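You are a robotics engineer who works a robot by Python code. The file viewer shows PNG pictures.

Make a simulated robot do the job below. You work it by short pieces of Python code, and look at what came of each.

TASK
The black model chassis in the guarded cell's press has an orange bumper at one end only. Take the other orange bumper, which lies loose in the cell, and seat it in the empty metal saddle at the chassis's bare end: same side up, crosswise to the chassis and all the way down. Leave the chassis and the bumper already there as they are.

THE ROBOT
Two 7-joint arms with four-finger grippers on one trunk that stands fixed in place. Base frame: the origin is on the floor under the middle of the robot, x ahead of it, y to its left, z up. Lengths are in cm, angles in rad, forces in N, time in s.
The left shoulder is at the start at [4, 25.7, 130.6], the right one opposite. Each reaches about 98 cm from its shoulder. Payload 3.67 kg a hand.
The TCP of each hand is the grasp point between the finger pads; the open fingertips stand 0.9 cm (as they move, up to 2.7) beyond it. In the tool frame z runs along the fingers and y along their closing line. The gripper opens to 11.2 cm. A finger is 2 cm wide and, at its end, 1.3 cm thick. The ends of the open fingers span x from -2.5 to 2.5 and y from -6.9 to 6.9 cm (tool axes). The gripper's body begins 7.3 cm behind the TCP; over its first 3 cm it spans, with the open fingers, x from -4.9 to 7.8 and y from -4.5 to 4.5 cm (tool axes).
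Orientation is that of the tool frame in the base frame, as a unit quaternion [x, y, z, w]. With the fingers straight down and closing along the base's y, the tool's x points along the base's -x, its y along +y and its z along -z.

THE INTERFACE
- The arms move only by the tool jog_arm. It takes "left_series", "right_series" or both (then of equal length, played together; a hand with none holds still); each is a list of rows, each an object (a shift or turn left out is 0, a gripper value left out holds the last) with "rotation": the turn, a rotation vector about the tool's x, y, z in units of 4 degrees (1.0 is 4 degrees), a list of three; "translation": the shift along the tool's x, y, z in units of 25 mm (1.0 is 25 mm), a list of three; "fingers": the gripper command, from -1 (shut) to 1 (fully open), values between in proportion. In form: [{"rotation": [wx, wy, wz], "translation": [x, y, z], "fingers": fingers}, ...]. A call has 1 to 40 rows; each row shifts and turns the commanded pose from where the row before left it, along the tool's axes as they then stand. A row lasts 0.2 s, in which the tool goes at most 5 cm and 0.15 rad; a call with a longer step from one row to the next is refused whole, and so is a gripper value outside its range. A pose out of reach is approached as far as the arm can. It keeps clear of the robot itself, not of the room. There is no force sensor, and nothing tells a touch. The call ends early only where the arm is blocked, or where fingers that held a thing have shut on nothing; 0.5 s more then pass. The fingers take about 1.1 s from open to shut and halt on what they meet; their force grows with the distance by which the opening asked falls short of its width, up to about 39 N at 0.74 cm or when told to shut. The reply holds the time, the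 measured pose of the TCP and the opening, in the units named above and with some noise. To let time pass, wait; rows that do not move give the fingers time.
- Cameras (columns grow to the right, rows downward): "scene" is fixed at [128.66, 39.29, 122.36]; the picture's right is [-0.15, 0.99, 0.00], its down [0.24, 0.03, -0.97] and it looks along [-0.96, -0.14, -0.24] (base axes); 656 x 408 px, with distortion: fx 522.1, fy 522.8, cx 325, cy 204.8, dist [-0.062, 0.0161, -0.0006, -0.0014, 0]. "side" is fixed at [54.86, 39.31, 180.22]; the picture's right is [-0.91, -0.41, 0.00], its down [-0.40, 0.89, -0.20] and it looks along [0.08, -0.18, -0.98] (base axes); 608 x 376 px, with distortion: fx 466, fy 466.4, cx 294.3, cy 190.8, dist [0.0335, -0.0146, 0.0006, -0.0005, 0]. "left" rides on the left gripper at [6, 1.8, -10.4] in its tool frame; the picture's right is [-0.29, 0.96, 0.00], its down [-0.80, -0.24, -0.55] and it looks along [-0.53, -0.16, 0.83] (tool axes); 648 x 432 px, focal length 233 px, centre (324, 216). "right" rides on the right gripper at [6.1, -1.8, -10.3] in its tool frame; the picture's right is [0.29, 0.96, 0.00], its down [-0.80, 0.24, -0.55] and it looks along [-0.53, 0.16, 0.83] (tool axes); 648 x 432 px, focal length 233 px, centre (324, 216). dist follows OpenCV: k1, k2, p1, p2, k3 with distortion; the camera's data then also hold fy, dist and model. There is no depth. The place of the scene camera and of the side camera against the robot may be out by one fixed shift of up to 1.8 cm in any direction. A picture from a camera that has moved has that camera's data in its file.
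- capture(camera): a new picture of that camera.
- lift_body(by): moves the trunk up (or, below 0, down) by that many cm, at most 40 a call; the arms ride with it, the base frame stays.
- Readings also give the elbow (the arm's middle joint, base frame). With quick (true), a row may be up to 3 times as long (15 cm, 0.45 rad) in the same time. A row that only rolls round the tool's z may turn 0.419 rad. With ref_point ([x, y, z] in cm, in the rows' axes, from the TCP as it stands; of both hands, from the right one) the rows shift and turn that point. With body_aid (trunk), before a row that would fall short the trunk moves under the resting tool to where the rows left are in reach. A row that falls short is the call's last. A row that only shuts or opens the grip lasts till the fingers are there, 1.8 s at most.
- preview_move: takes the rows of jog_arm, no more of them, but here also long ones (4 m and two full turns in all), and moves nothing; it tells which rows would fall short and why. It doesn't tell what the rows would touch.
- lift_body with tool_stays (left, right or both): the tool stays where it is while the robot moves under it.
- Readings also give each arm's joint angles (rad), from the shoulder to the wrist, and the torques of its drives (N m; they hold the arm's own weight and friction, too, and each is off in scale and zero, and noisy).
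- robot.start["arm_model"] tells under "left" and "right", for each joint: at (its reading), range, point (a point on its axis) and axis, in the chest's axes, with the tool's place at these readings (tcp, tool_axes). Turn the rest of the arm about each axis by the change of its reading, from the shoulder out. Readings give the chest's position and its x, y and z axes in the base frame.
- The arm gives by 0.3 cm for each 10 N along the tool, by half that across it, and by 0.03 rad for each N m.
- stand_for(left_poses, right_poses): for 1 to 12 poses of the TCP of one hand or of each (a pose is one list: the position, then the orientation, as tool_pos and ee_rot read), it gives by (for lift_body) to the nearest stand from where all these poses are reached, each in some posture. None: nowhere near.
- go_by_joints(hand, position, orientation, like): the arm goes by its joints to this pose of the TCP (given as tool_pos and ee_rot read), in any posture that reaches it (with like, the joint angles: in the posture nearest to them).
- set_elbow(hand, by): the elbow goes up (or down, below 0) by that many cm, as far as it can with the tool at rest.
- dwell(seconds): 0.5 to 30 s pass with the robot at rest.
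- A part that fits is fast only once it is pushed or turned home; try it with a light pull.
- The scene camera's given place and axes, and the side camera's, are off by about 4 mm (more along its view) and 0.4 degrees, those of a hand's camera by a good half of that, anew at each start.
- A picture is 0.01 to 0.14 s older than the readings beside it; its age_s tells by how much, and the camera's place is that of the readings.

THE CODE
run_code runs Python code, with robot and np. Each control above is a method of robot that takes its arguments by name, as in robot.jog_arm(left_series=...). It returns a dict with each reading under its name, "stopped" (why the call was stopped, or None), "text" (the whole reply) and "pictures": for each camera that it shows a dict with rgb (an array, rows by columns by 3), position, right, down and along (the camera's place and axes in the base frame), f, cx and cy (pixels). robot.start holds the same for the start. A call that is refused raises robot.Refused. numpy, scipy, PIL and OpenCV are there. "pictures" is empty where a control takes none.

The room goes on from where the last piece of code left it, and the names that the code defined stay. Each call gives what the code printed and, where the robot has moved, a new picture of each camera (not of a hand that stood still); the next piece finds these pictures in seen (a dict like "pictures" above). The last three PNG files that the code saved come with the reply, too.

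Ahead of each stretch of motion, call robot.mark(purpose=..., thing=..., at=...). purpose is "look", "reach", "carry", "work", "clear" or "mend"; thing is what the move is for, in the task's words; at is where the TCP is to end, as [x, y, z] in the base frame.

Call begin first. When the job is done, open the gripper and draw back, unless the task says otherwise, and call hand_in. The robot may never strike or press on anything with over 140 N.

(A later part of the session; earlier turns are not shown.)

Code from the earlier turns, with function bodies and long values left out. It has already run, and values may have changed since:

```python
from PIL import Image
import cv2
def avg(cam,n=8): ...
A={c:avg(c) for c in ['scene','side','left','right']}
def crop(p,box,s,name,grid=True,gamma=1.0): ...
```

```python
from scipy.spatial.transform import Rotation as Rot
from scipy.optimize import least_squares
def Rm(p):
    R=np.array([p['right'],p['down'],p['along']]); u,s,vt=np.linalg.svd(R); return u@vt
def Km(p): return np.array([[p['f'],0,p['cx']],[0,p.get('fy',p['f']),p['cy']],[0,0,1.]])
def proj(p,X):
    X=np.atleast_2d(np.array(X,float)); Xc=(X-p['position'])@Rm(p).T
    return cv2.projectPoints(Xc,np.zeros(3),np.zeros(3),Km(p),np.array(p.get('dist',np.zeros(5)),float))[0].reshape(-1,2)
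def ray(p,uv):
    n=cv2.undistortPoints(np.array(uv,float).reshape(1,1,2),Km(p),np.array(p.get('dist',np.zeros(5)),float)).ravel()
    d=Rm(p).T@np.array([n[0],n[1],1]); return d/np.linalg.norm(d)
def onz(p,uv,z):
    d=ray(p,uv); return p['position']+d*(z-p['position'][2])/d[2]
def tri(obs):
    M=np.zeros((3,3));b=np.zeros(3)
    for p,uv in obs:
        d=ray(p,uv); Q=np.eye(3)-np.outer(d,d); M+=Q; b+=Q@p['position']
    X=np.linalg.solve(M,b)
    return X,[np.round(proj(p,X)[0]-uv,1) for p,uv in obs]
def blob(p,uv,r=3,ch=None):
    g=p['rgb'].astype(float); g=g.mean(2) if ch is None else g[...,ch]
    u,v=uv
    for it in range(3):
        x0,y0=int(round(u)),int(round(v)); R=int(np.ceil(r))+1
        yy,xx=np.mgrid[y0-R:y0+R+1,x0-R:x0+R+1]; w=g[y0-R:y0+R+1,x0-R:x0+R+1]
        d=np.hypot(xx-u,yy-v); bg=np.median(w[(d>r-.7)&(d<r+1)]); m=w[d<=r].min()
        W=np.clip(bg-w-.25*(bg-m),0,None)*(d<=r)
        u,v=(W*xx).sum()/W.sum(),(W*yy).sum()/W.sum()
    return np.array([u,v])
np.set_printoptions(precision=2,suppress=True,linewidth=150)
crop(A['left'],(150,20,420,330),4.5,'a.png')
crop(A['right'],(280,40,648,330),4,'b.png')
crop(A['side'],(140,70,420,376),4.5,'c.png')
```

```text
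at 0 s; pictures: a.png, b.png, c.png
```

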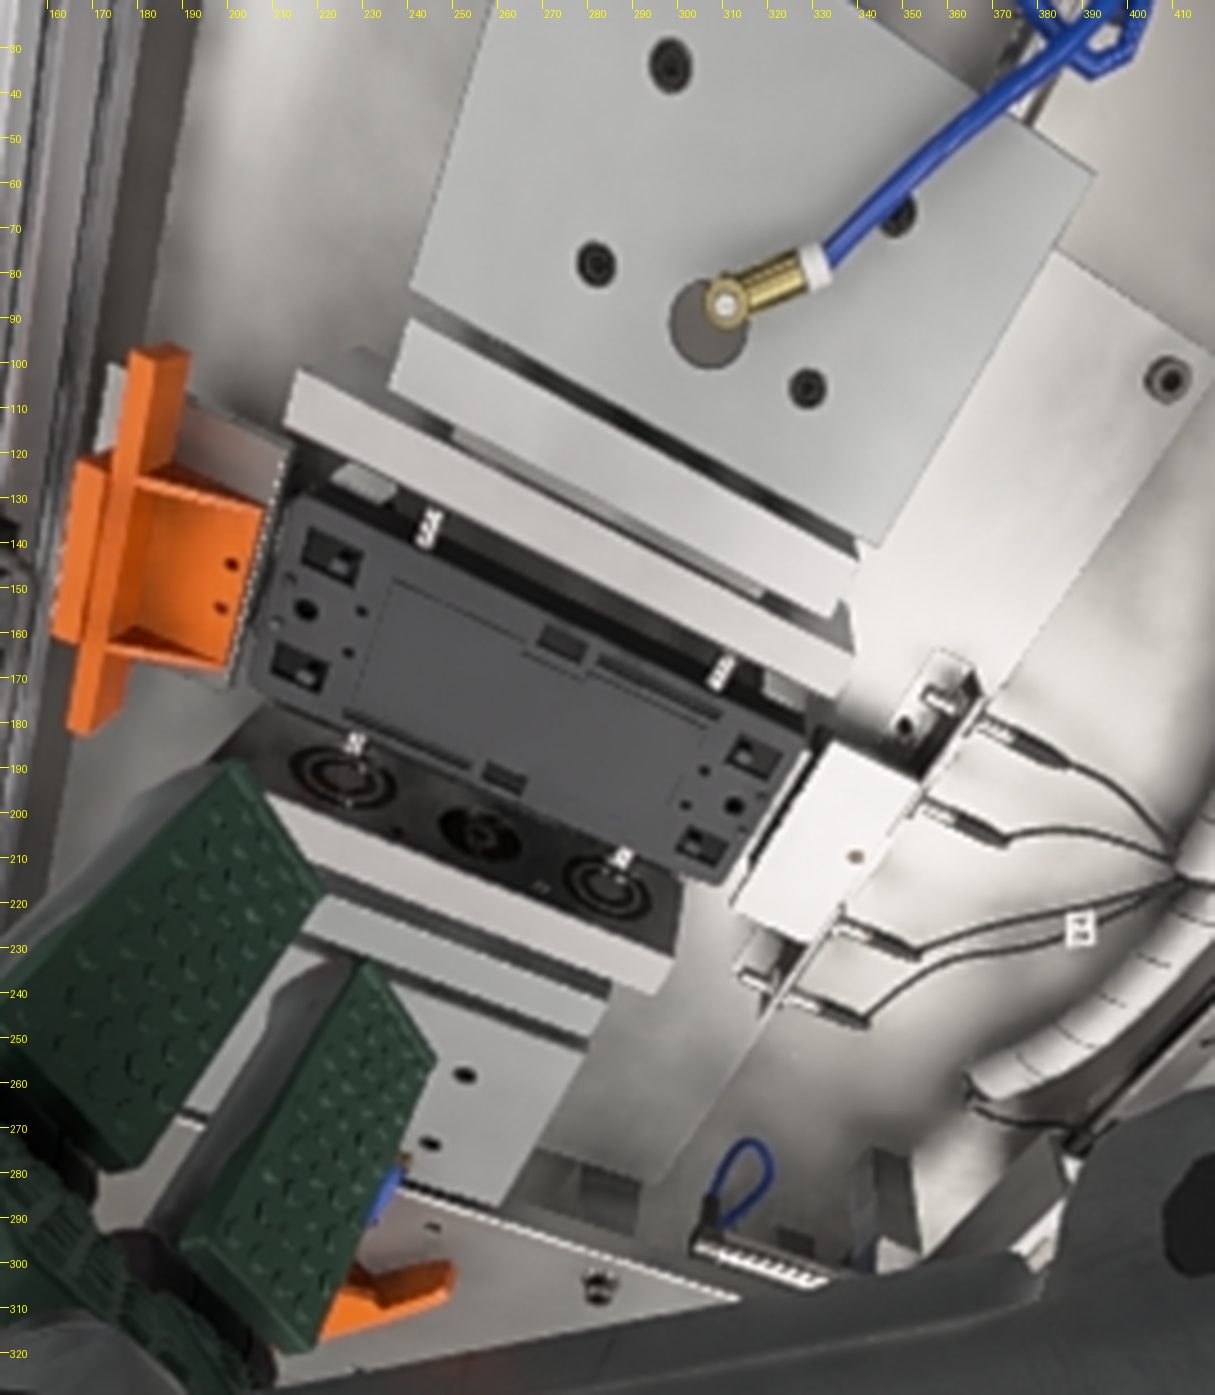

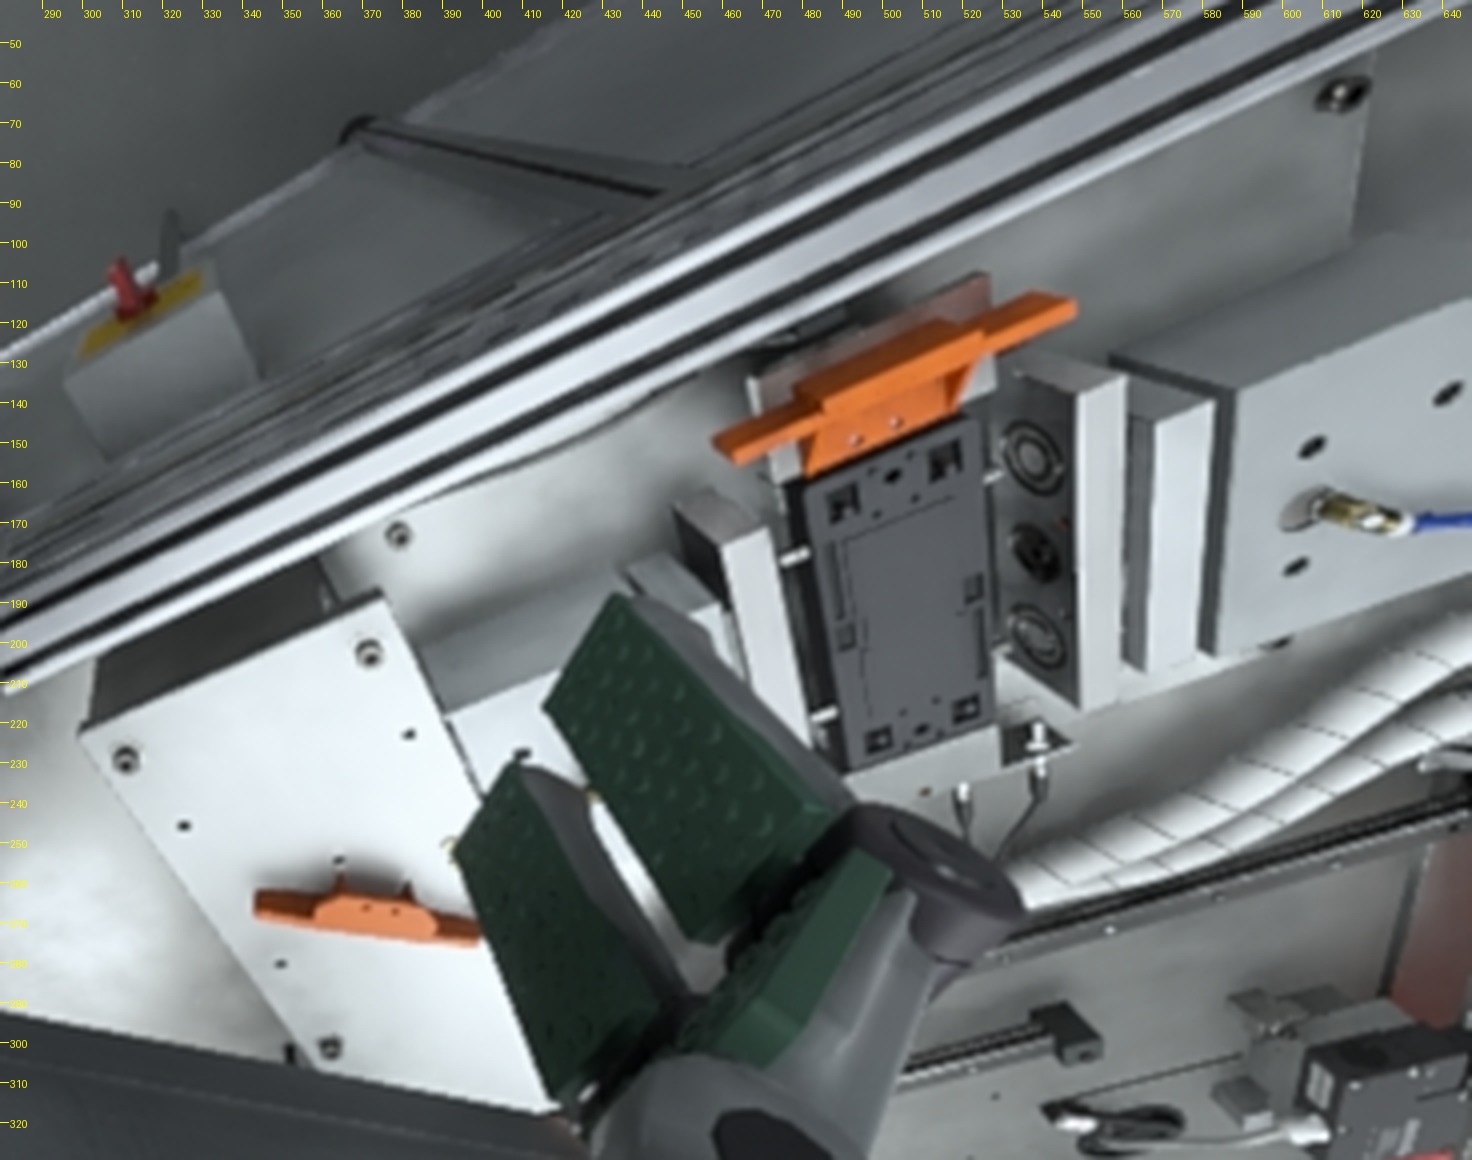

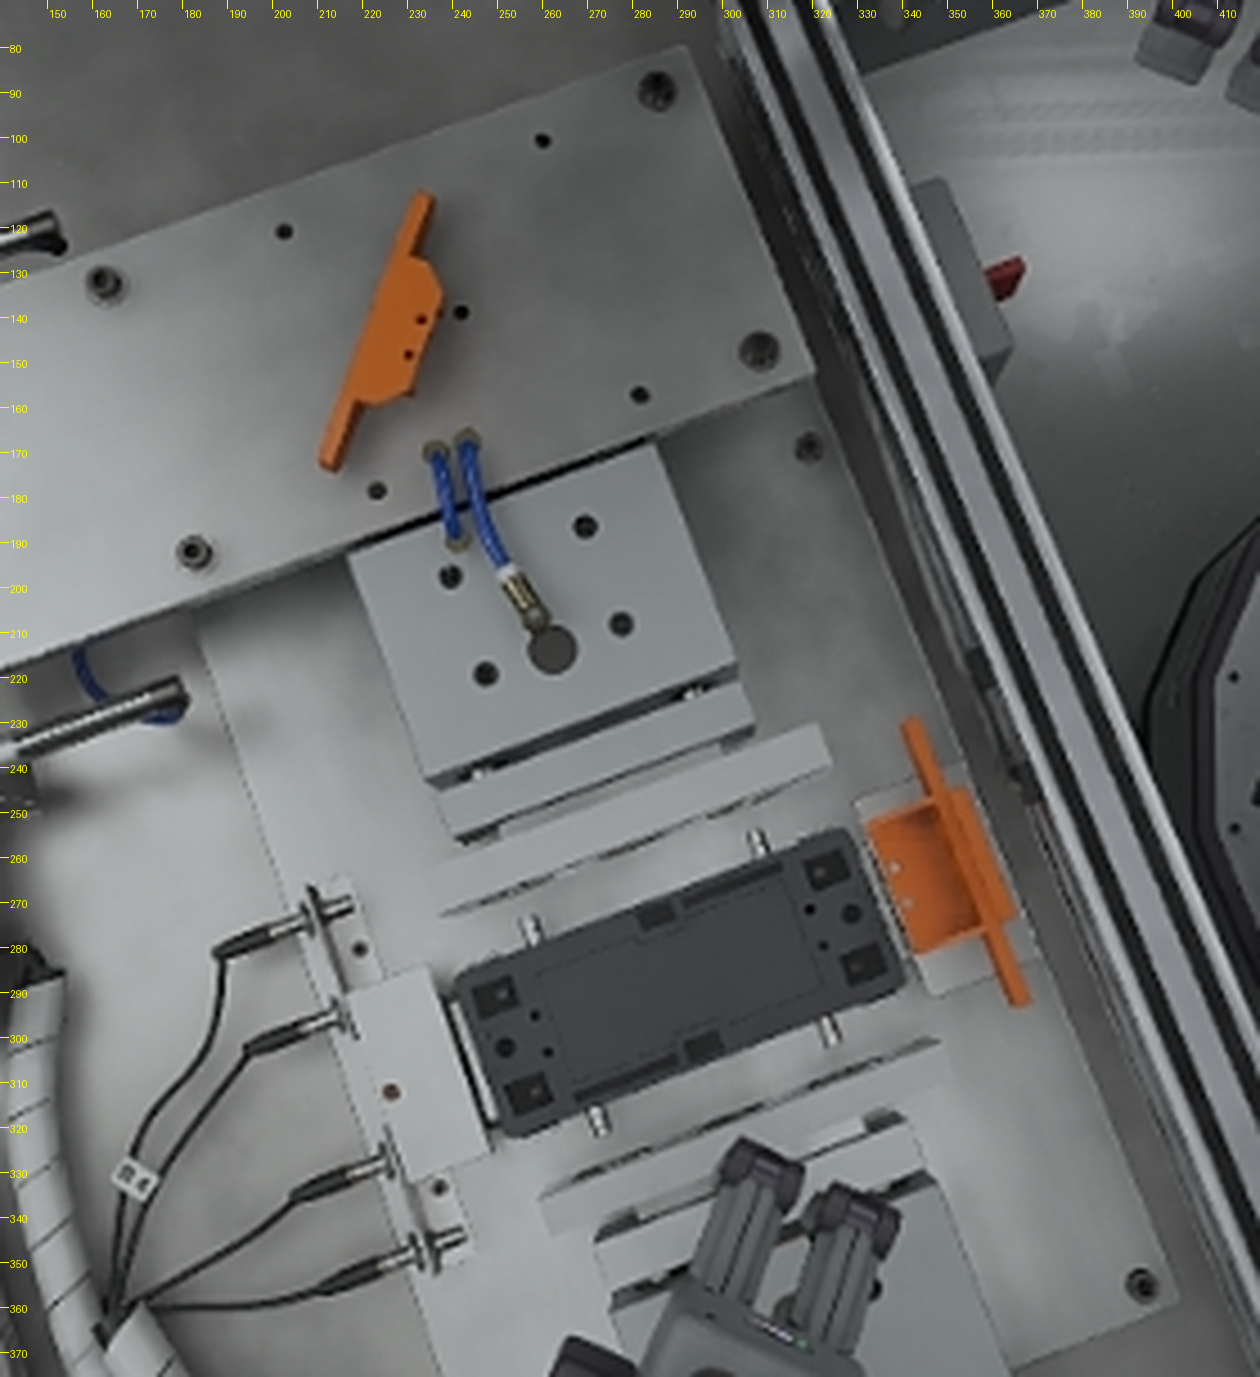

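```python
crop(A['scene'],(105,265,365,408),6,'d.png')
crop(A['scene'],(330,230,580,408),6,'e.png')
crop(A['left'],(155,90,265,200),11,'f.png',gamma=.8)
```

```text
at 0 s; pictures: d.png, e.png, f.png
```

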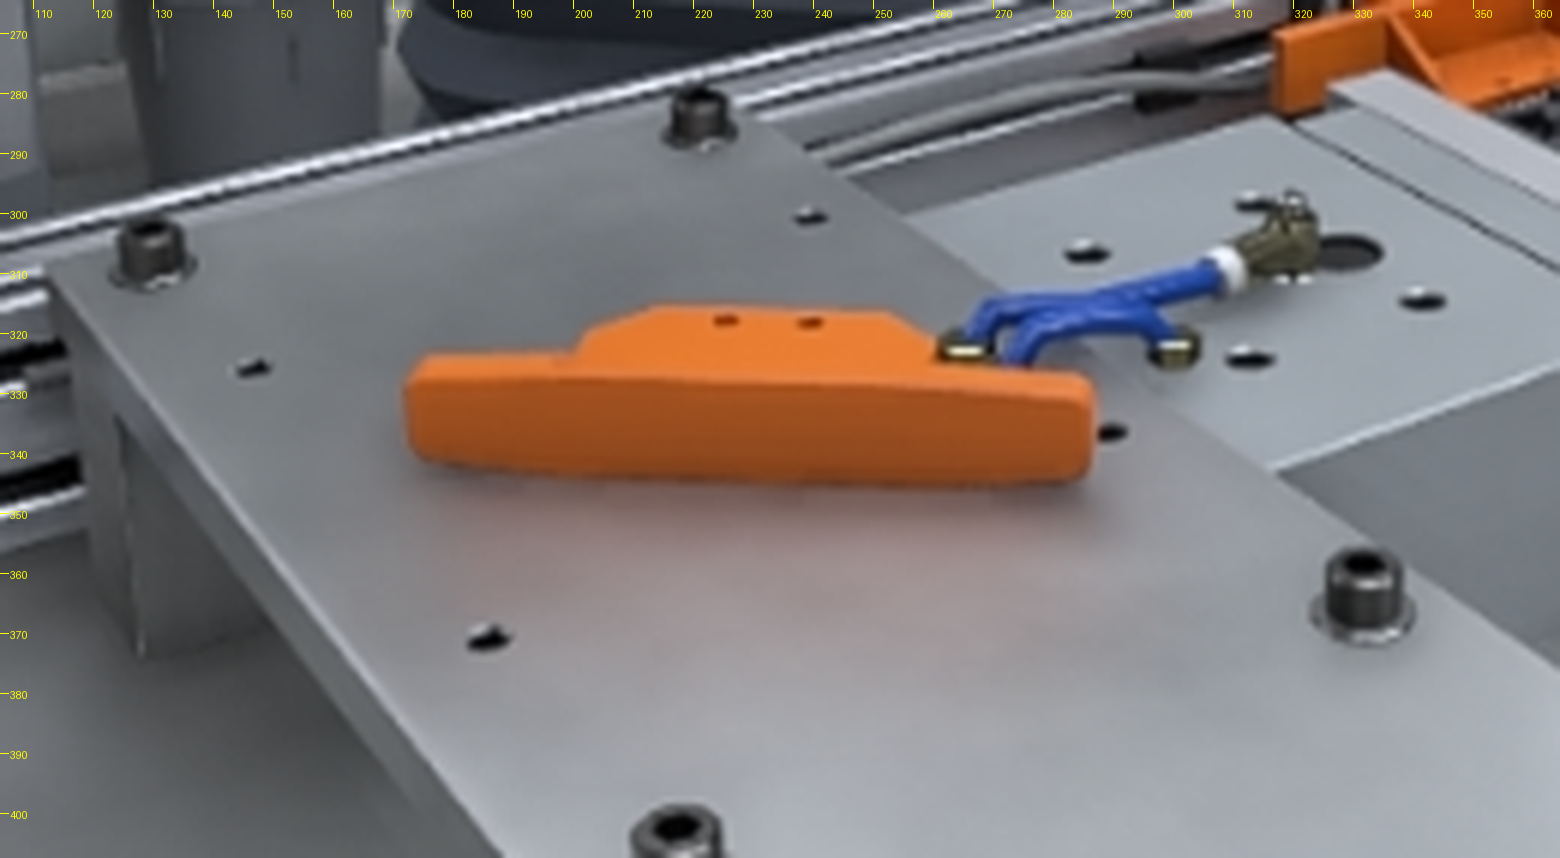

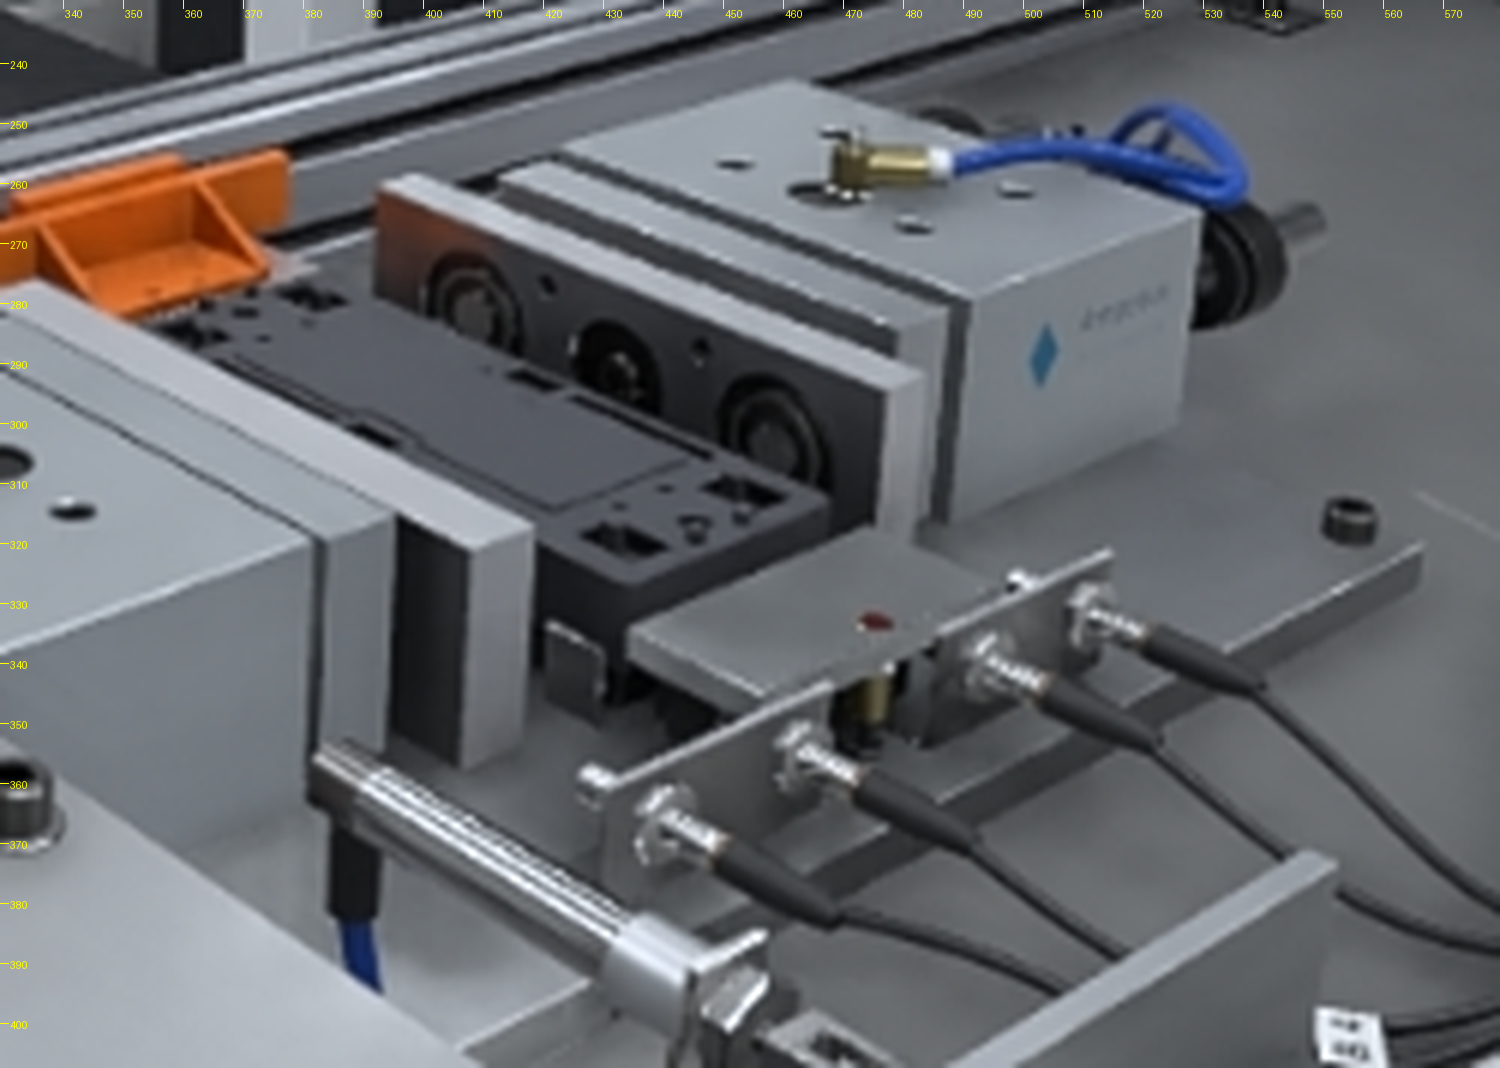

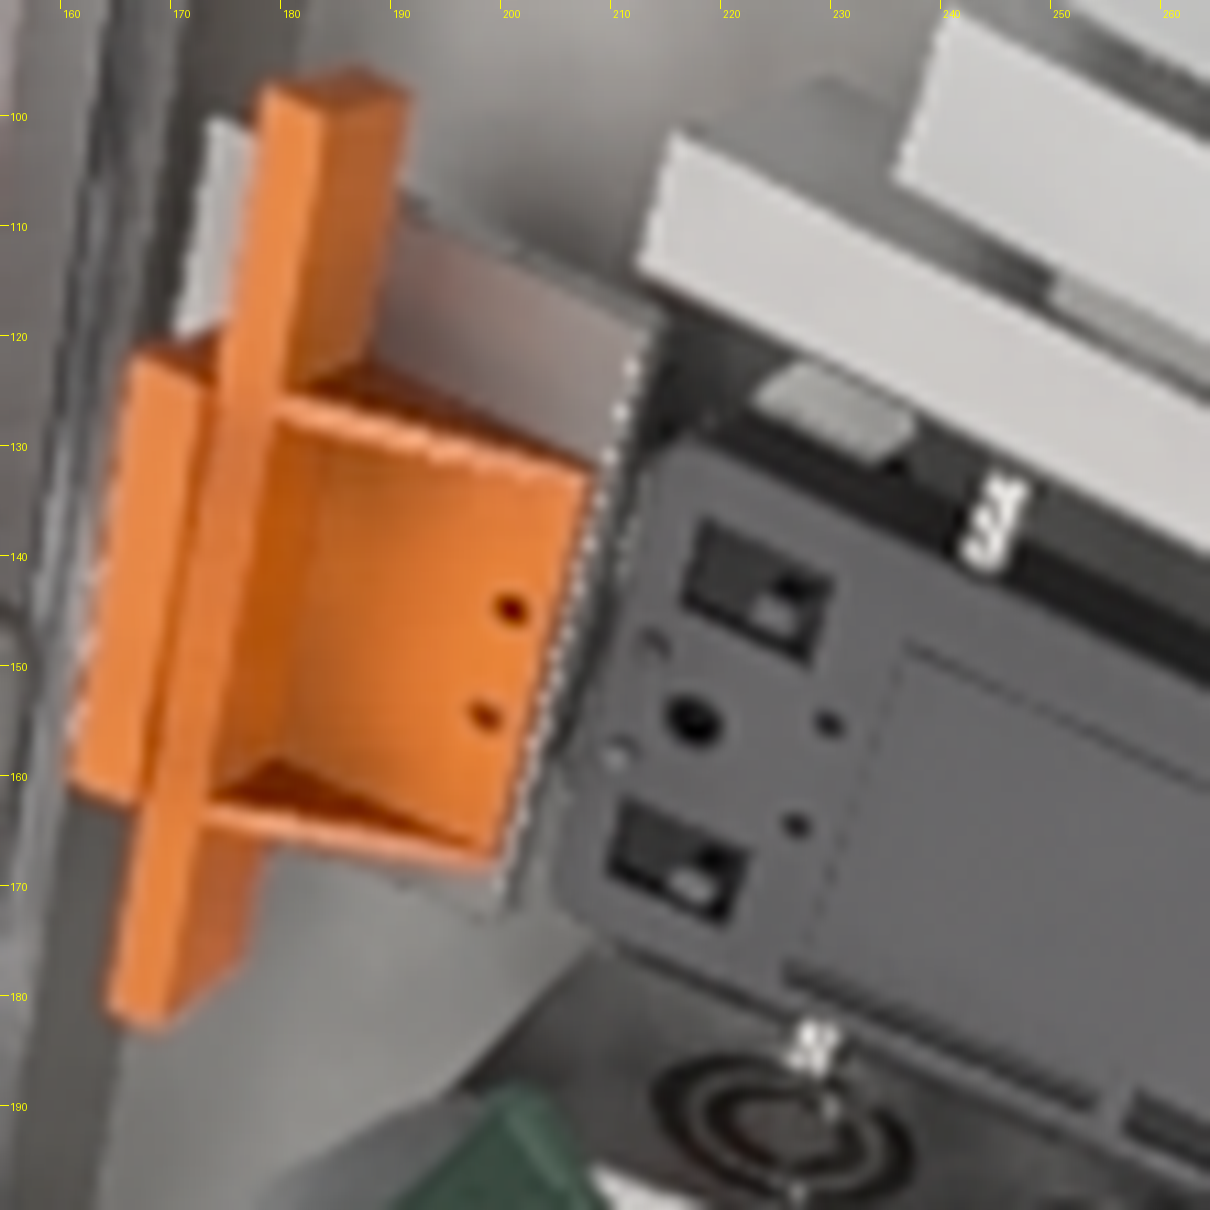

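```python
F={'dot':dict(scene=(475.3,333.2),side=(226.4,312.1),left=(339.7,209.9),right=(510.7,237.4)),
'sf+':dict(scene=(440.3,311),side=(261.3,303.2),left=(306,190.8),right=(513.6,214.5)),
'sf-':dict(scene=(432.7,313.8),side=(258.3,295.1),left=(301.8,198.4),right=(505.3,217.4)),
'sn+':dict(scene=(380.8,283.3),side=(322.4,279.6),left=(229.9,155.3),right=(508.3,164)),
'sn-':dict(scene=(373.4,286),side=(319.4,271.6),left=(226.9,164.5),right=(498.7,168)),
'bn':dict(scene=(370.4,281.6),side=(328.7,272.5),left=(217.4,155),right=(502.6,158.4)),
'bf':dict(side=(251.8,302.3),left=(312.7,198.6),right=(509.9,221.8),scene=(445.2,316.6)),
'h1':dict(scene=(225.5,317.9),side=(233.1,140.5),right=(371,266.3)),
'h2':dict(scene=(239.5,318.2),side=(230.3,148.3),right=(378.3,267.3)),
'p1':dict(side=(260.1,100.7),scene=(146.7,325.7),right=(325.4,245.8)),
'p2':dict(side=(281.7,157.2),scene=(239.6,300.5),right=(381.7,223)),
'p3':dict(side=(202.6,121),scene=(185.8,370.6),right=(349.6,280.4)),
'p4':dict(side=(223.3,178.5),scene=(289.3,336.4),left=(245.6,292)),
'p5':dict(side=(242,138.8),right=(364.1,254.4)),
'c1':dict(side=(269.5,186.4),scene=(285.5,306.2),right=(410,227.7)),
'c2':dict(side=(247.4,219.2),scene=(341.5,314.2),left=(252.8,258.3)),
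'c3':dict(side=(239.7,197.6),scene=(312.8,323.9),left=(245,273.5)),
'l1':dict(left=(282,78.2),scene=(451.8,256.5),right=(607.4,151)),
'l2':dict(left=(329,105.8),scene=(481.8,266.8),right=(603.4,181)),
'l3':dict(left=(298.5,34),right=(641.4,137.7),scene=(469,251.3)),
}
cams=['scene','side','left','right']
def adj(p,v):
    q=dict(p); R=Rot.from_rotvec(v[3:]).as_matrix(); q['position']=p['position']+v[:3]
    for k in ['right','down','along']: q[k]=R@p[k]
    return q
names=list(F)
X0=np.array([tri([(A[c],uv) for c,uv in F[n].items()])[0] for n in names])
def res(x):
    sh=x[:3]; V=x[3:27].reshape(4,6).copy(); X=x[27:].reshape(-1,3); r=[sh/1.0]
    for i,c in enumerate(cams):
        s=1 if i<2 else .55
        r+= [V[i,:3]/(.3*s),V[i,3:]/(np.radians(.3)*s)]
    V[:2,:3]+=sh
    C={c:adj(A[c],V[i]) for i,c in enumerate(cams)}
    for n,Xi in zip(names,X):
        for c,uv in F[n].items(): r.append((proj(C[c],Xi)[0]-uv)/.3)
    res.C=C
    return np.concatenate(r)
sol=least_squares(res,np.r_[np.zeros(27),X0.ravel()])
r=res(sol.x); C=res.C
print(sol.x[:3]); V=sol.x[3:27].reshape(4,6); print(np.c_[V[:,:3],np.degrees(V[:,3:])], np.sqrt(np.mean(r[27:]**2))*.3)
XF=dict(zip(names,sol.x[27:].reshape(-1,3)))
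for n in names: print(n,XF[n])
```

```text
[-1.03  0.14 -0.17]
[[-0.17 -0.11 -0.18  0.24 -0.2   0.15]
 [ 0.08  0.12  0.16  0.11 -0.18  0.1 ]
 [ 0.15  0.   -0.16  0.01 -0.12  0.01]
 [-0.12 -0.01  0.17  0.07  0.16  0.07]] 0.08970530483416606
dot [63.7  49.79 89.45]
sf+ [58.38 45.58 89.84]
sf- [59.5  44.47 89.85]
sn+ [49.65 36.81 89.88]
sn- [50.79 35.69 89.85]
bn [49.09 35.1  89.87]
bf [60.08 46.15 89.83]
h1 [75.75 20.31 95.33]
h2 [75.57 21.9  95.33]
p1 [75.02 10.18 93.1 ]
p2 [66.3  18.91 93.12]
p3 [83.47 18.67 93.11]
p4 [74.71 27.42 93.07]
p5 [74.89 18.77 93.12]
c1 [66.04 25.04 92.64]
c2 [67.19 32.55 92.61]
c3 [70.33 29.4  92.6 ]
l1 [42.79 48.3  92.56]
l2 [47.07 52.62 92.57]
l3 [39.6  51.47 92.54]
at 0 s; pictures: none, as the robot has not moved
```

```python
th=np.radians(45.15); U=np.array([np.cos(th),np.sin(th),0]); Vv=np.array([-np.sin(th),np.cos(th),0]); Z=np.array([0,0,1.])
O=(XF['bn']+XF['bf'])/2; O[2]=0
def cell(X): X=np.array(X)-O; return np.array([X@U,X@Vv,X[2]])
def world(u,v,z): return O+u*U+v*Vv+z*Z
print('O',O)
for n in ['dot','bf','sf+','sf-']: print(n,cell(XF[n]))
def T(name,**k):
    X,e=tri([(C[c],uv) for c,uv in k.items()]); print(name,X,cell(X),e); return X
T('plate in +',scene=(474,317),side=(248.5,325.6),left=(335,184))
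T('plate in -',scene=(434.3,334.2),side=(234,284),left=(312.3,221))
T('br+ outer top',scene=(514.6,321.5),side=(236.5,352.5),left=(368,175))
T('br+ inner top',scene=(485.8,334.6),side=(225.3,319.6),left=(347,205))
T('br- inner top',scene=(468,343.5),side=(218.8,300.3),left=(336.5,220))
T('br- outer top',scene=(430.5,360.5),side=(208.3,266.3),left=(318.8,245.5))
T('sensor+ tip',scene=(498.5,326.5),side=(242.7,343.3),left=(355.3,173.5))
T('sensor- tip',scene=(427.5,359.5),side=(217.7,270),left=(314,236.3))
T('old hole+',side=(341.2,270.2),left=(201,144.8),right=(503.4,144.7))
T('old hole-',side=(338.3,262.2),left=(198.6,154.6),right=(493.4,149.3),scene=(355,278))
T('old bar top+',scene=(376,255),side=(366.3,293),left=(181.3,98.7),right=(548.7,116.7))
T('old bar top-',scene=(318,270.5),side=(341.7,229.4),left=(166.8,182),right=(463,153.5))
T('jaw+ far top corner in',scene=(477.3,294.3),side=(259.6,335.8),left=(335,174.5),right=(549.5,217))
T('jaw- far top corner in',scene=(418.3,317),side=(237.3,273),left=(299.3,232.3))
def ortho(p,cen,ax,ay,z,w,h,s,name=None,gamma=1):
    from PIL import ImageDraw
    xs=np.arange(-w/2,w/2,1/s); ys=-np.arange(-h/2,h/2,1/s); XX,YY=np.meshgrid(xs,ys)
    Pn=np.array([cen[0],cen[1],z])+XX[...,None]*ax+YY[...,None]*ay
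    uv=proj(p,Pn.reshape(-1,3)).reshape(*XX.shape,2).astype(np.float32)
    a=cv2.remap(p['rgb'],uv[...,0],uv[...,1],cv2.INTER_CUBIC)
    a=(255*(a/255.)**gamma).astype(np.uint8)
    im=Image.fromarray(a); d=ImageDraw.Draw(im)
    for x in range(-int(w/2),int(w/2)+1):
        d.text(((x+w/2)*s,0),str(x),fill=(255,255,0))
        for y in range(-int(h/2),int(h/2)+1):
            X,Y=(x+w/2)*s,(h/2-y)*s; d.ellipse([X-1,Y-1,X+1,Y+1],fill=(0,255,255) if x and y else (255,0,255))
    for y in range(-int(h/2),int(h/2)+1): d.text((0,(h/2-y)*s-5),str(y),fill=(255,255,0))
    if name: im.save(name)
    return im
def hcat(ims,name):
    W=sum(i.width for i in ims);H=max(i.height for i in ims); o=Image.new('RGB',(W,H));x=0
    for i in ims: o.paste(i,(x,0));x+=i.width
    o.save(name)
hcat([ortho(C[c],world(11,0,0),U,Vv,89.4,10,20,45) for c in ['side','left','scene']],'a.png')
hm=(XF['h1']+XF['h2'])/2
a=np.radians(5.5); bu=np.array([np.cos(a),np.sin(a),0]); bv=np.cross(Z,bu)
hcat([ortho(C[c],hm,bu,bv,95.33,8,16,60) for c in ['side','right','scene']],'b.png')
```

```text
O [54.58 40.63  0.  ]
dot [12.93  0.   89.45]
bf [ 7.79 -0.   89.83]
sf+ [ 6.19  0.8  89.84]
sf- [ 6.19 -0.78 89.85]
plate in + [58.81 50.26 89.4 ] [ 9.81  3.8  89.4 ] [array([0.3, 0.1]), array([0.1, 0.1]), array([-0.2,  0.2])]
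plate in - [64.63 44.51 89.37] [ 9.84 -4.38 89.37] [array([0.5, 0.2]), array([ 0.2, -0. ]), array([-0.2,  0.2])]
br+ outer top [58.87 55.66 89.13] [13.68  7.56 89.13] [array([-0.9, -0.1]), array([-0.6,  0.6]), array([-0.2, -0.2])]
br+ inner top [63.31 51.18 89.13] [13.64  1.25 89.13] [array([-0.3,  0. ]), array([-0.2,  0.3]), array([-0.2,  0. ])]
br- inner top [65.94 48.59 89.03] [13.66 -2.44 89.03] [array([-0.4,  0.3]), array([-0. ,  0.8]), array([-0.3,  0.4])]
br- outer top [70.68 43.72 89.  ] [13.54 -9.23 89.  ] [array([-0. ,  0.3]), array([-0.3,  0.6]), array([-0.6,  0.2])]
sensor+ tip [58.55 53.77 88.07] [12.11  6.46 88.07] [array([ 0.2, -0. ]), array([-0.2,  0.1]), array([-0.4, -0.1])]
sensor- tip [68.88 43.48 88.13] [12.1  -8.13 88.13] [array([-0.1, -0.2]), array([-0. , -0.2]), array([ 0.2, -0.2])]
old hole+ [47.07 33.66 89.82] [-10.24   0.41  89.82] [array([ 0.2, -0.4]), array([ 0.3, -0.3]), array([0.1, 0.3])]
old hole- [48.2  32.52 89.91] [-10.25  -1.19  89.91] [array([ 0.1, -0.3]), array([ 0. , -0.2]), array([0.5, 0.2]), array([-0.1,  0.2])]
old bar top+ [41.32 35.64 91.71] [-12.89   5.89  91.71] [array([ 0.7, -0.3]), array([ 0.4, -0.4]), array([0.7, 0.5]), array([-0.4, -0.1])]
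old bar top- [50.16 26.73 91.64] [-12.98  -6.66  91.64] [array([-0.2,  0.1]), array([ 0.1, -0.3]), array([ 0.1, -0.4]), array([0.3, 0.3])]
jaw+ far top corner in [56.16 50.83 91.69] [ 8.34  6.08 91.69] [array([-0. ,  0.2]), array([-0.4,  0.3]), array([-0.7, -0.3]), array([0.2, 0.1])]
jaw- far top corner in [64.69 42.3  91.72] [ 8.31 -5.98 91.72] [array([0.3, 0. ]), array([ 0.1, -0.2]), array([0., 0.])]
at 0 s; pictures: a.png, b.png
```

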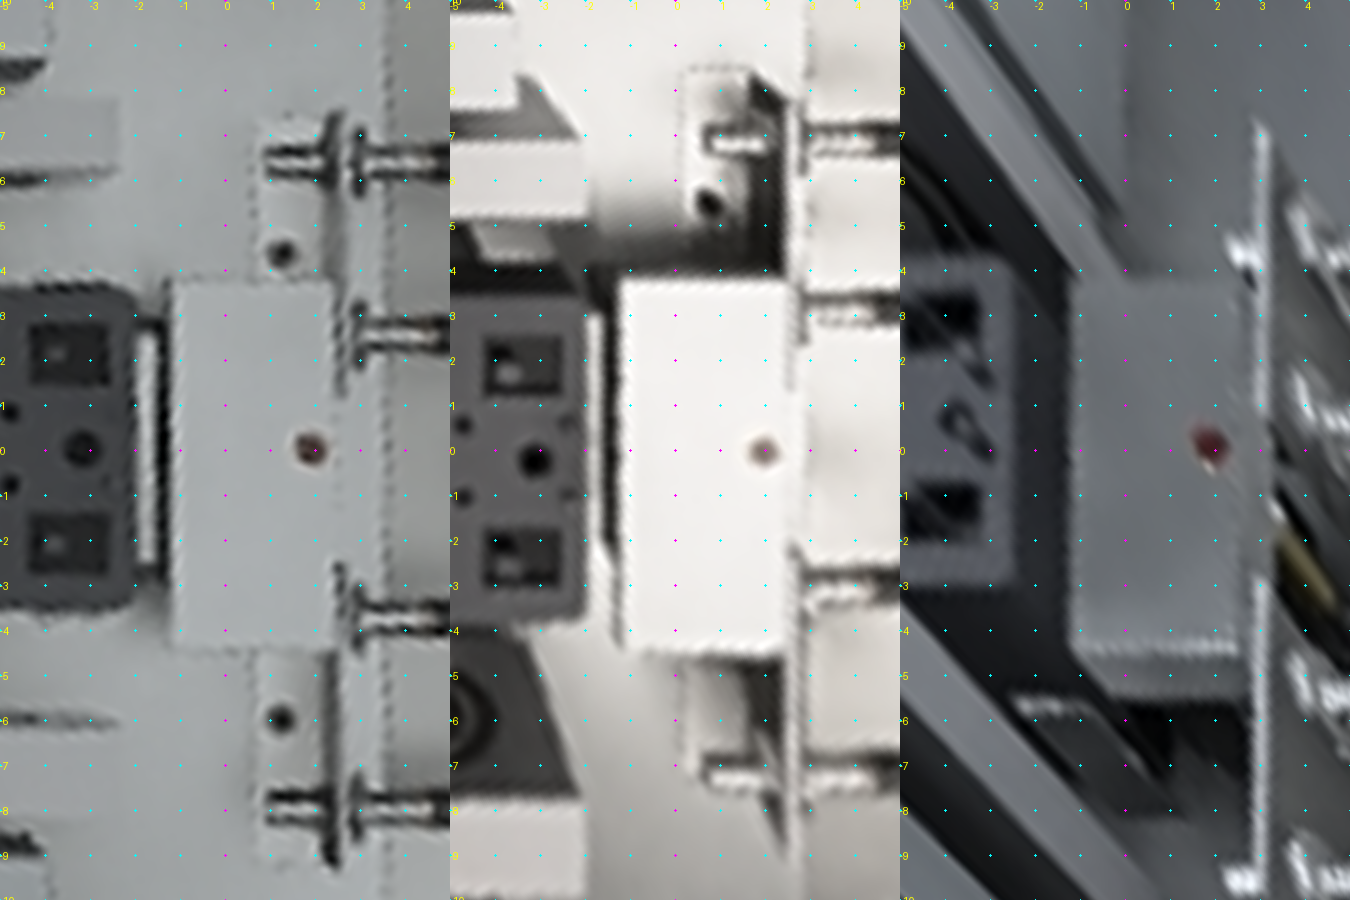

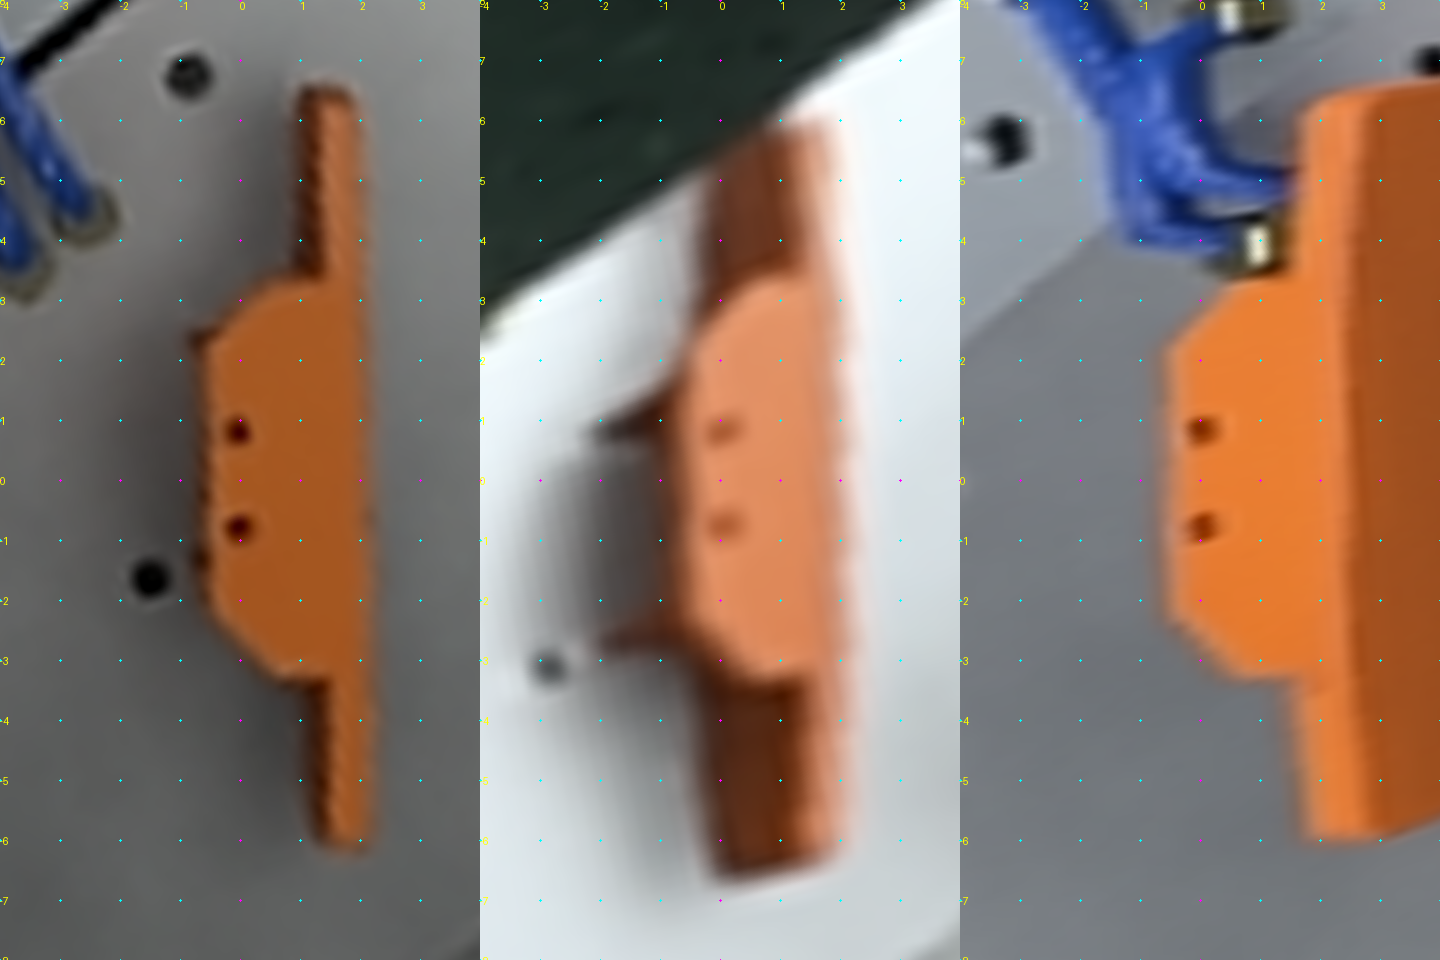

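```python
T('hose fit1',scene=(265,322.5),side=(243.3,167.4))
T('cyl fitting top',scene=(320,297.5),side=(258.5,207))
T('screw near',scene=(331.5,358.5),side=(182.2,192))
T('rod tip',scene=(383.5,357),side=(179.5,223))
print('post foot',onz(C['side'],(305,66),90),cell(onz(C['side'],(305,66),90)))
# bumper direction from the outer edge in side picture
def omask(p):
    a=p['rgb'].astype(float); return (a[...,0]-a[...,2])/(a.sum(2)+30)
def edgeprof(p,cen,ax,ay,z,ys,x0,x1,img=None):
    img=omask(p).astype(np.float32) if img is None else img.astype(np.float32); out=[]
    xs=np.linspace(x0,x1,200)
    for y in ys:
        uv=proj(p,np.array([cen[0],cen[1],z])+xs[:,None]*ax+y*ay).astype(np.float32)
        s=cv2.remap(img,uv[None,:,0],uv[None,:,1],cv2.INTER_LINEAR)[0]
        lo,hi=s[:15].mean(),s[-15:].mean(); t=(s-lo)/(hi-lo); out.append(xs[np.argmax(t>.5)])
    return np.array(out)
ys=np.linspace(-5.5,5.5,23)
e=edgeprof(C['side'],hm,bu,bv,95.33,ys,1.7,2.8,img=C['side']['rgb'][...,2]); print(e, np.degrees(np.polyfit(ys,e,1)[0]))
def Rdown(yaw_deg):
    a=np.radians(yaw_deg); y=np.array([np.cos(a),np.sin(a),0]); z=-Z; return np.c_[np.cross(y,z),y,z]
def q_of(R): return Rot.from_matrix(R).as_quat()
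def rows_from(p0,R0,poses):
    rows=[]
    for t in poses:
        p,R=t[0],t[1]
        r={'translation':(R0.T@(p-p0)/2.5).tolist(),'rotation':(Rot.from_matrix(R0.T@R).as_rotvec()/np.radians(4)).tolist()}
        if len(t)>2 and t[2] is not None: r['fingers']=float(t[2])
        rows.append(r); p0,R0=p,R
    return rows
g=hm+0.8*bu
print(g)
for zz in [96.5,103]:
    print(robot.stand_for(left_poses=[[g[0],g[1],zz,*q_of(Rdown(6.5))]])['text'])
print(robot.stand_for(left_poses=[[g[0],g[1],96.5,*q_of(Rdown(6.5))],[g[0],g[1],103,*q_of(Rdown(6.5))],[*world(11.8,-.2,92.6),*q_of(Rdown(45.15))]])['text'])
S=robot.start
p0=np.array(S['left_tool_pos']);R0=Rot.from_quat(S['left_ee_rot']).as_matrix()
rows=rows_from(p0,R0,[(np.r_[g[:2],103],Rdown(6.5)),(np.r_[g[:2],96.4],Rdown(6.5)),(np.r_[g[:2],102],Rdown(6.5)),(world(11.8,-.2,100),Rdown(45.15)),(world(11.8,-.2,92.5),Rdown(45.15))])
print(robot.preview_move(left_series=rows)['text'])
```

```text
hose fit1 [72.14 23.88 93.26] [  0.51 -24.26  93.26] [array([-0.2, -0. ]), array([-0. ,  0.1])]
cyl fitting top [66.07 29.67 94.21] [  0.33 -15.88  94.21] [array([0.5, 0.1]), array([ 0.1, -0.3])]
screw near [80.38 33.05 94.05] [ 12.82 -23.63  94.05] [array([-0.1, -0. ]), array([-0. ,  0.1])]
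rod tip [78.32 38.37 93.48] [ 15.14 -18.42  93.48] [array([0.9, 0.1]), array([ 0.2, -0.4])]
post foot [70.51 -1.6  90.  ] [-18.71 -41.07  90.  ]
[2.21 2.2  2.21 2.2  2.26 2.2  2.18 2.19 2.21 2.18 2.21 2.14 2.13 2.15 2.14 2.14 2.14 2.13 2.13 2.14 2.13 2.11 2.06] -0.6434352342085287
[76.45 21.18 95.33]
by: None
by: None
by: None
every row is in reach
at 0 s; pictures: scene, side
```

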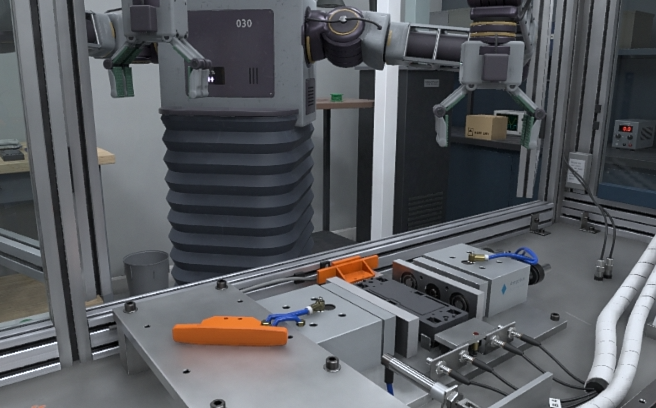

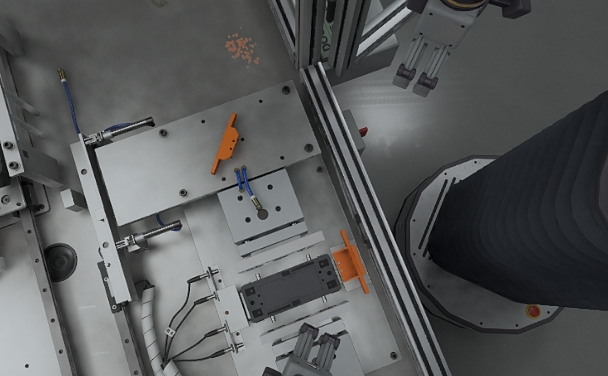

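```python
from scipy.spatial.transform import Slerp
def fing(w): return 2*w/11.2-1
def ss(t): return t*t*(3-2*t)
def bez(Ps,t):
    Ps=[np.array(p,float) for p in Ps]
    while len(Ps)>1: Ps=[a*(1-t)+b*t for a,b in zip(Ps[:-1],Ps[1:])]
    return Ps[0]
cur={'p':p0.copy(),'R':R0.copy()}
def path(ctrl,R1,n,w0=None,w1=None,rs=(0,1)):
    sl=Slerp([0,1],Rot.from_matrix([cur['R'],R1])); out=[]
    for i in range(1,n+1):
        t=ss(i/n); tr=ss(np.clip((i/n-rs[0])/(rs[1]-rs[0]),0,1))
        out.append((bez([cur['p']]+list(ctrl),t),sl(tr).as_matrix(),None if w1 is None else fing(w1)))
    return out
def go(poses,**k):
    rows=rows_from(cur['p'],cur['R'],poses)
    r=robot.jog_arm(left_series=rows,**k)
    cur['p'],cur['R']=poses[-1][0].copy(),poses[-1][1].copy()
    print(r['text']); 
    Rr=Rot.from_quat(r['left_ee_rot']).as_matrix()
    print('err',np.array(r['left_tool_pos'])-cur['p'],np.degrees(Rot.from_matrix(Rr@cur['R'].T).as_rotvec()))
    return r
yaw0=6.15
tgt=np.r_[g[:2],101.5]
ps=path([np.r_[g[0]-3,g[1]+3,110],tgt],Rdown(yaw0),18,w1=5.4)
rows=rows_from(cur['p'],cur['R'],ps)
print(max(np.linalg.norm(r['translation']) for r in rows)*2.5,max(np.linalg.norm(r['rotation']) for r in rows)*np.radians(4))
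pv=robot.preview_move(left_series=rows)['text']; print(pv)
assert 'every row' in pv
robot.mark(purpose='reach',thing='loose orange bumper',at=[float(g[0]),float(g[1]),96.5])
r=go(ps)
```

```text
4.250243161272674 0.12161945141756797
every row is in reach
clock: 4.8
left_tool_pos: [76.24, 20.95, 101.87]
left_ee_rot: [0.669, 0.743, 0.002, 0.0]
left_opening: 5.45
left_joint angles: [1.304, 0.305, -1.101, 0.778, 1.11, -1.642, -1.073]
left_joint torques: [30.37, 2.37, 7.57, 2.61, -0.42, -0.15, -0.1]
left_elbow: [37.81, 33.58, 122.88]
right_tool_pos: [50.78, 2.21, 119.46]
right_ee_rot: [0.001, 1.0, -0.001, -0.001]
right_opening: 11.2
right_joint angles: [1.592, 0.349, -1.325, 1.682, -1.525, 1.82, -1.799]
right_joint torques: [25.5, -1.09, 14.92, -2.86, 0.48, 0.13, 0.18]
right_elbow: [38.24, -34.55, 131.92]
left joints allow a turn about the tool's z of: [1.92, -4.189]
trunk travel left (down, up): [-42.6, 8.8]
chest position: [0.77, 0.09, 130.49]
chest axes: [[1.0, 0.0, -0.0058], [0.0, 1.0, -0.0006], [0.0058, 0.0006, 1.0]]
err [-0.21 -0.23  0.37] [ 0.17 -0.15 -0.15]
at 5 s; pictures: scene, left, side
```

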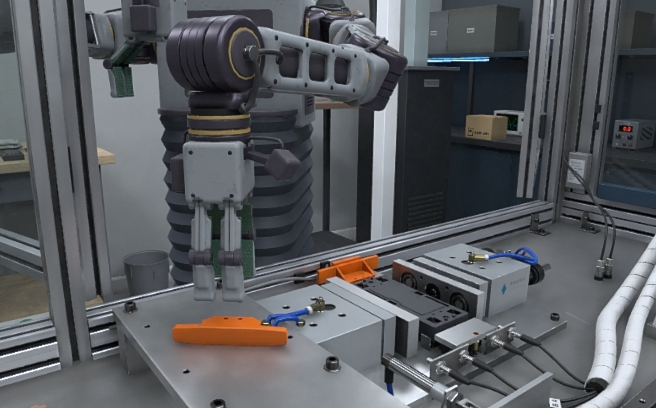

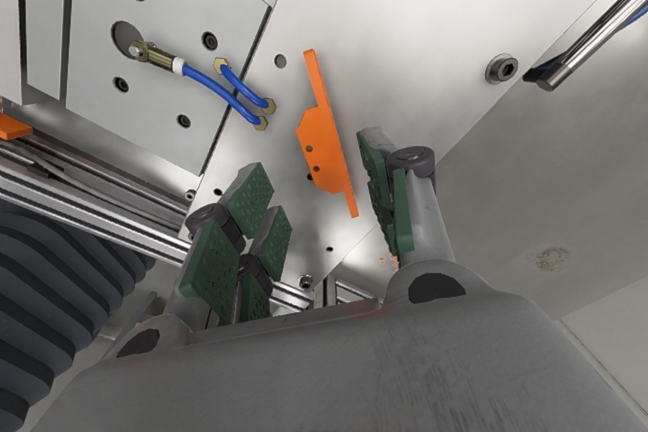

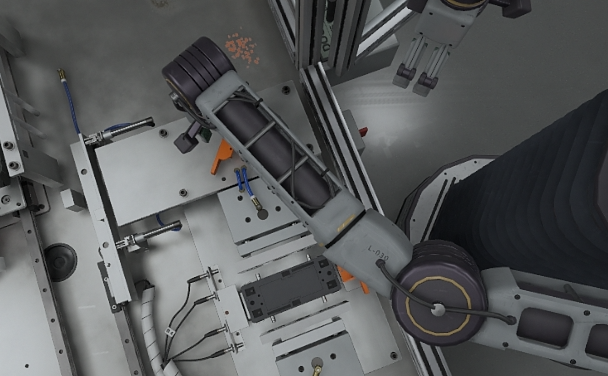

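```python
r1=r
B={c:avg(c) for c in ['scene','left']}
# carry the left camera's mount correction
def corr_left(p,v=None):
    v=V[2] if v is None else v
    Q=Rm(p).T@Rm(A['left']); return adj(p,np.r_[Q@v[:3],Q@v[3:]])
def fixed(p,c): q=dict(C[c]); q['rgb']=p['rgb']; return q
L1=corr_left(B['left'])
for n in ['h1','h2','p1','p2','p4','p5','c1','c3']:
    uv=proj(L1,XF[n])[0]; print(n,uv)
crop(B['left'],(190,30,450,270),5,'a.png')
crop(B['scene'],(160,230,300,360),8,'b.png')
tp=np.array(r1['left_tool_pos']);tR=Rot.from_quat(r1['left_ee_rot']).as_matrix()
for e in [2,2.4,2.8]:
    print(e,proj(C['scene'],[tp+tR@np.array([x,y,e]) for x in(-2.5,2.5) for y in (4.0,2.72)]).ravel(), proj(L1,[tp+tR@np.array([2.5,y,e]) for y in (-2.72,2.72)]).ravel())
```

```text
h1 [316.4  169.77]
h2 [309.48 150.13]
p1 [329.61 249.33]
p2 [219.76 192.86]
p4 [281.09  64.04]
p5 [311.15 177.98]
c1 [185.78 123.59]
c3 [211.52  44.37]
2 [194.98 296.85 198.42 291.87 243.15 297.96 245.53 292.93] [259.66 161.94 356.49 132.33]
2.4 [195.23 300.45 198.66 295.4  243.31 301.58 245.68 296.48] [261.29 159.36 355.61 130.38]
2.8 [195.47 304.03 198.89 298.92 243.46 305.18 245.83 300.01] [262.84 156.92 354.78 128.52]
at 5 s; pictures: a.png, b.png
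```

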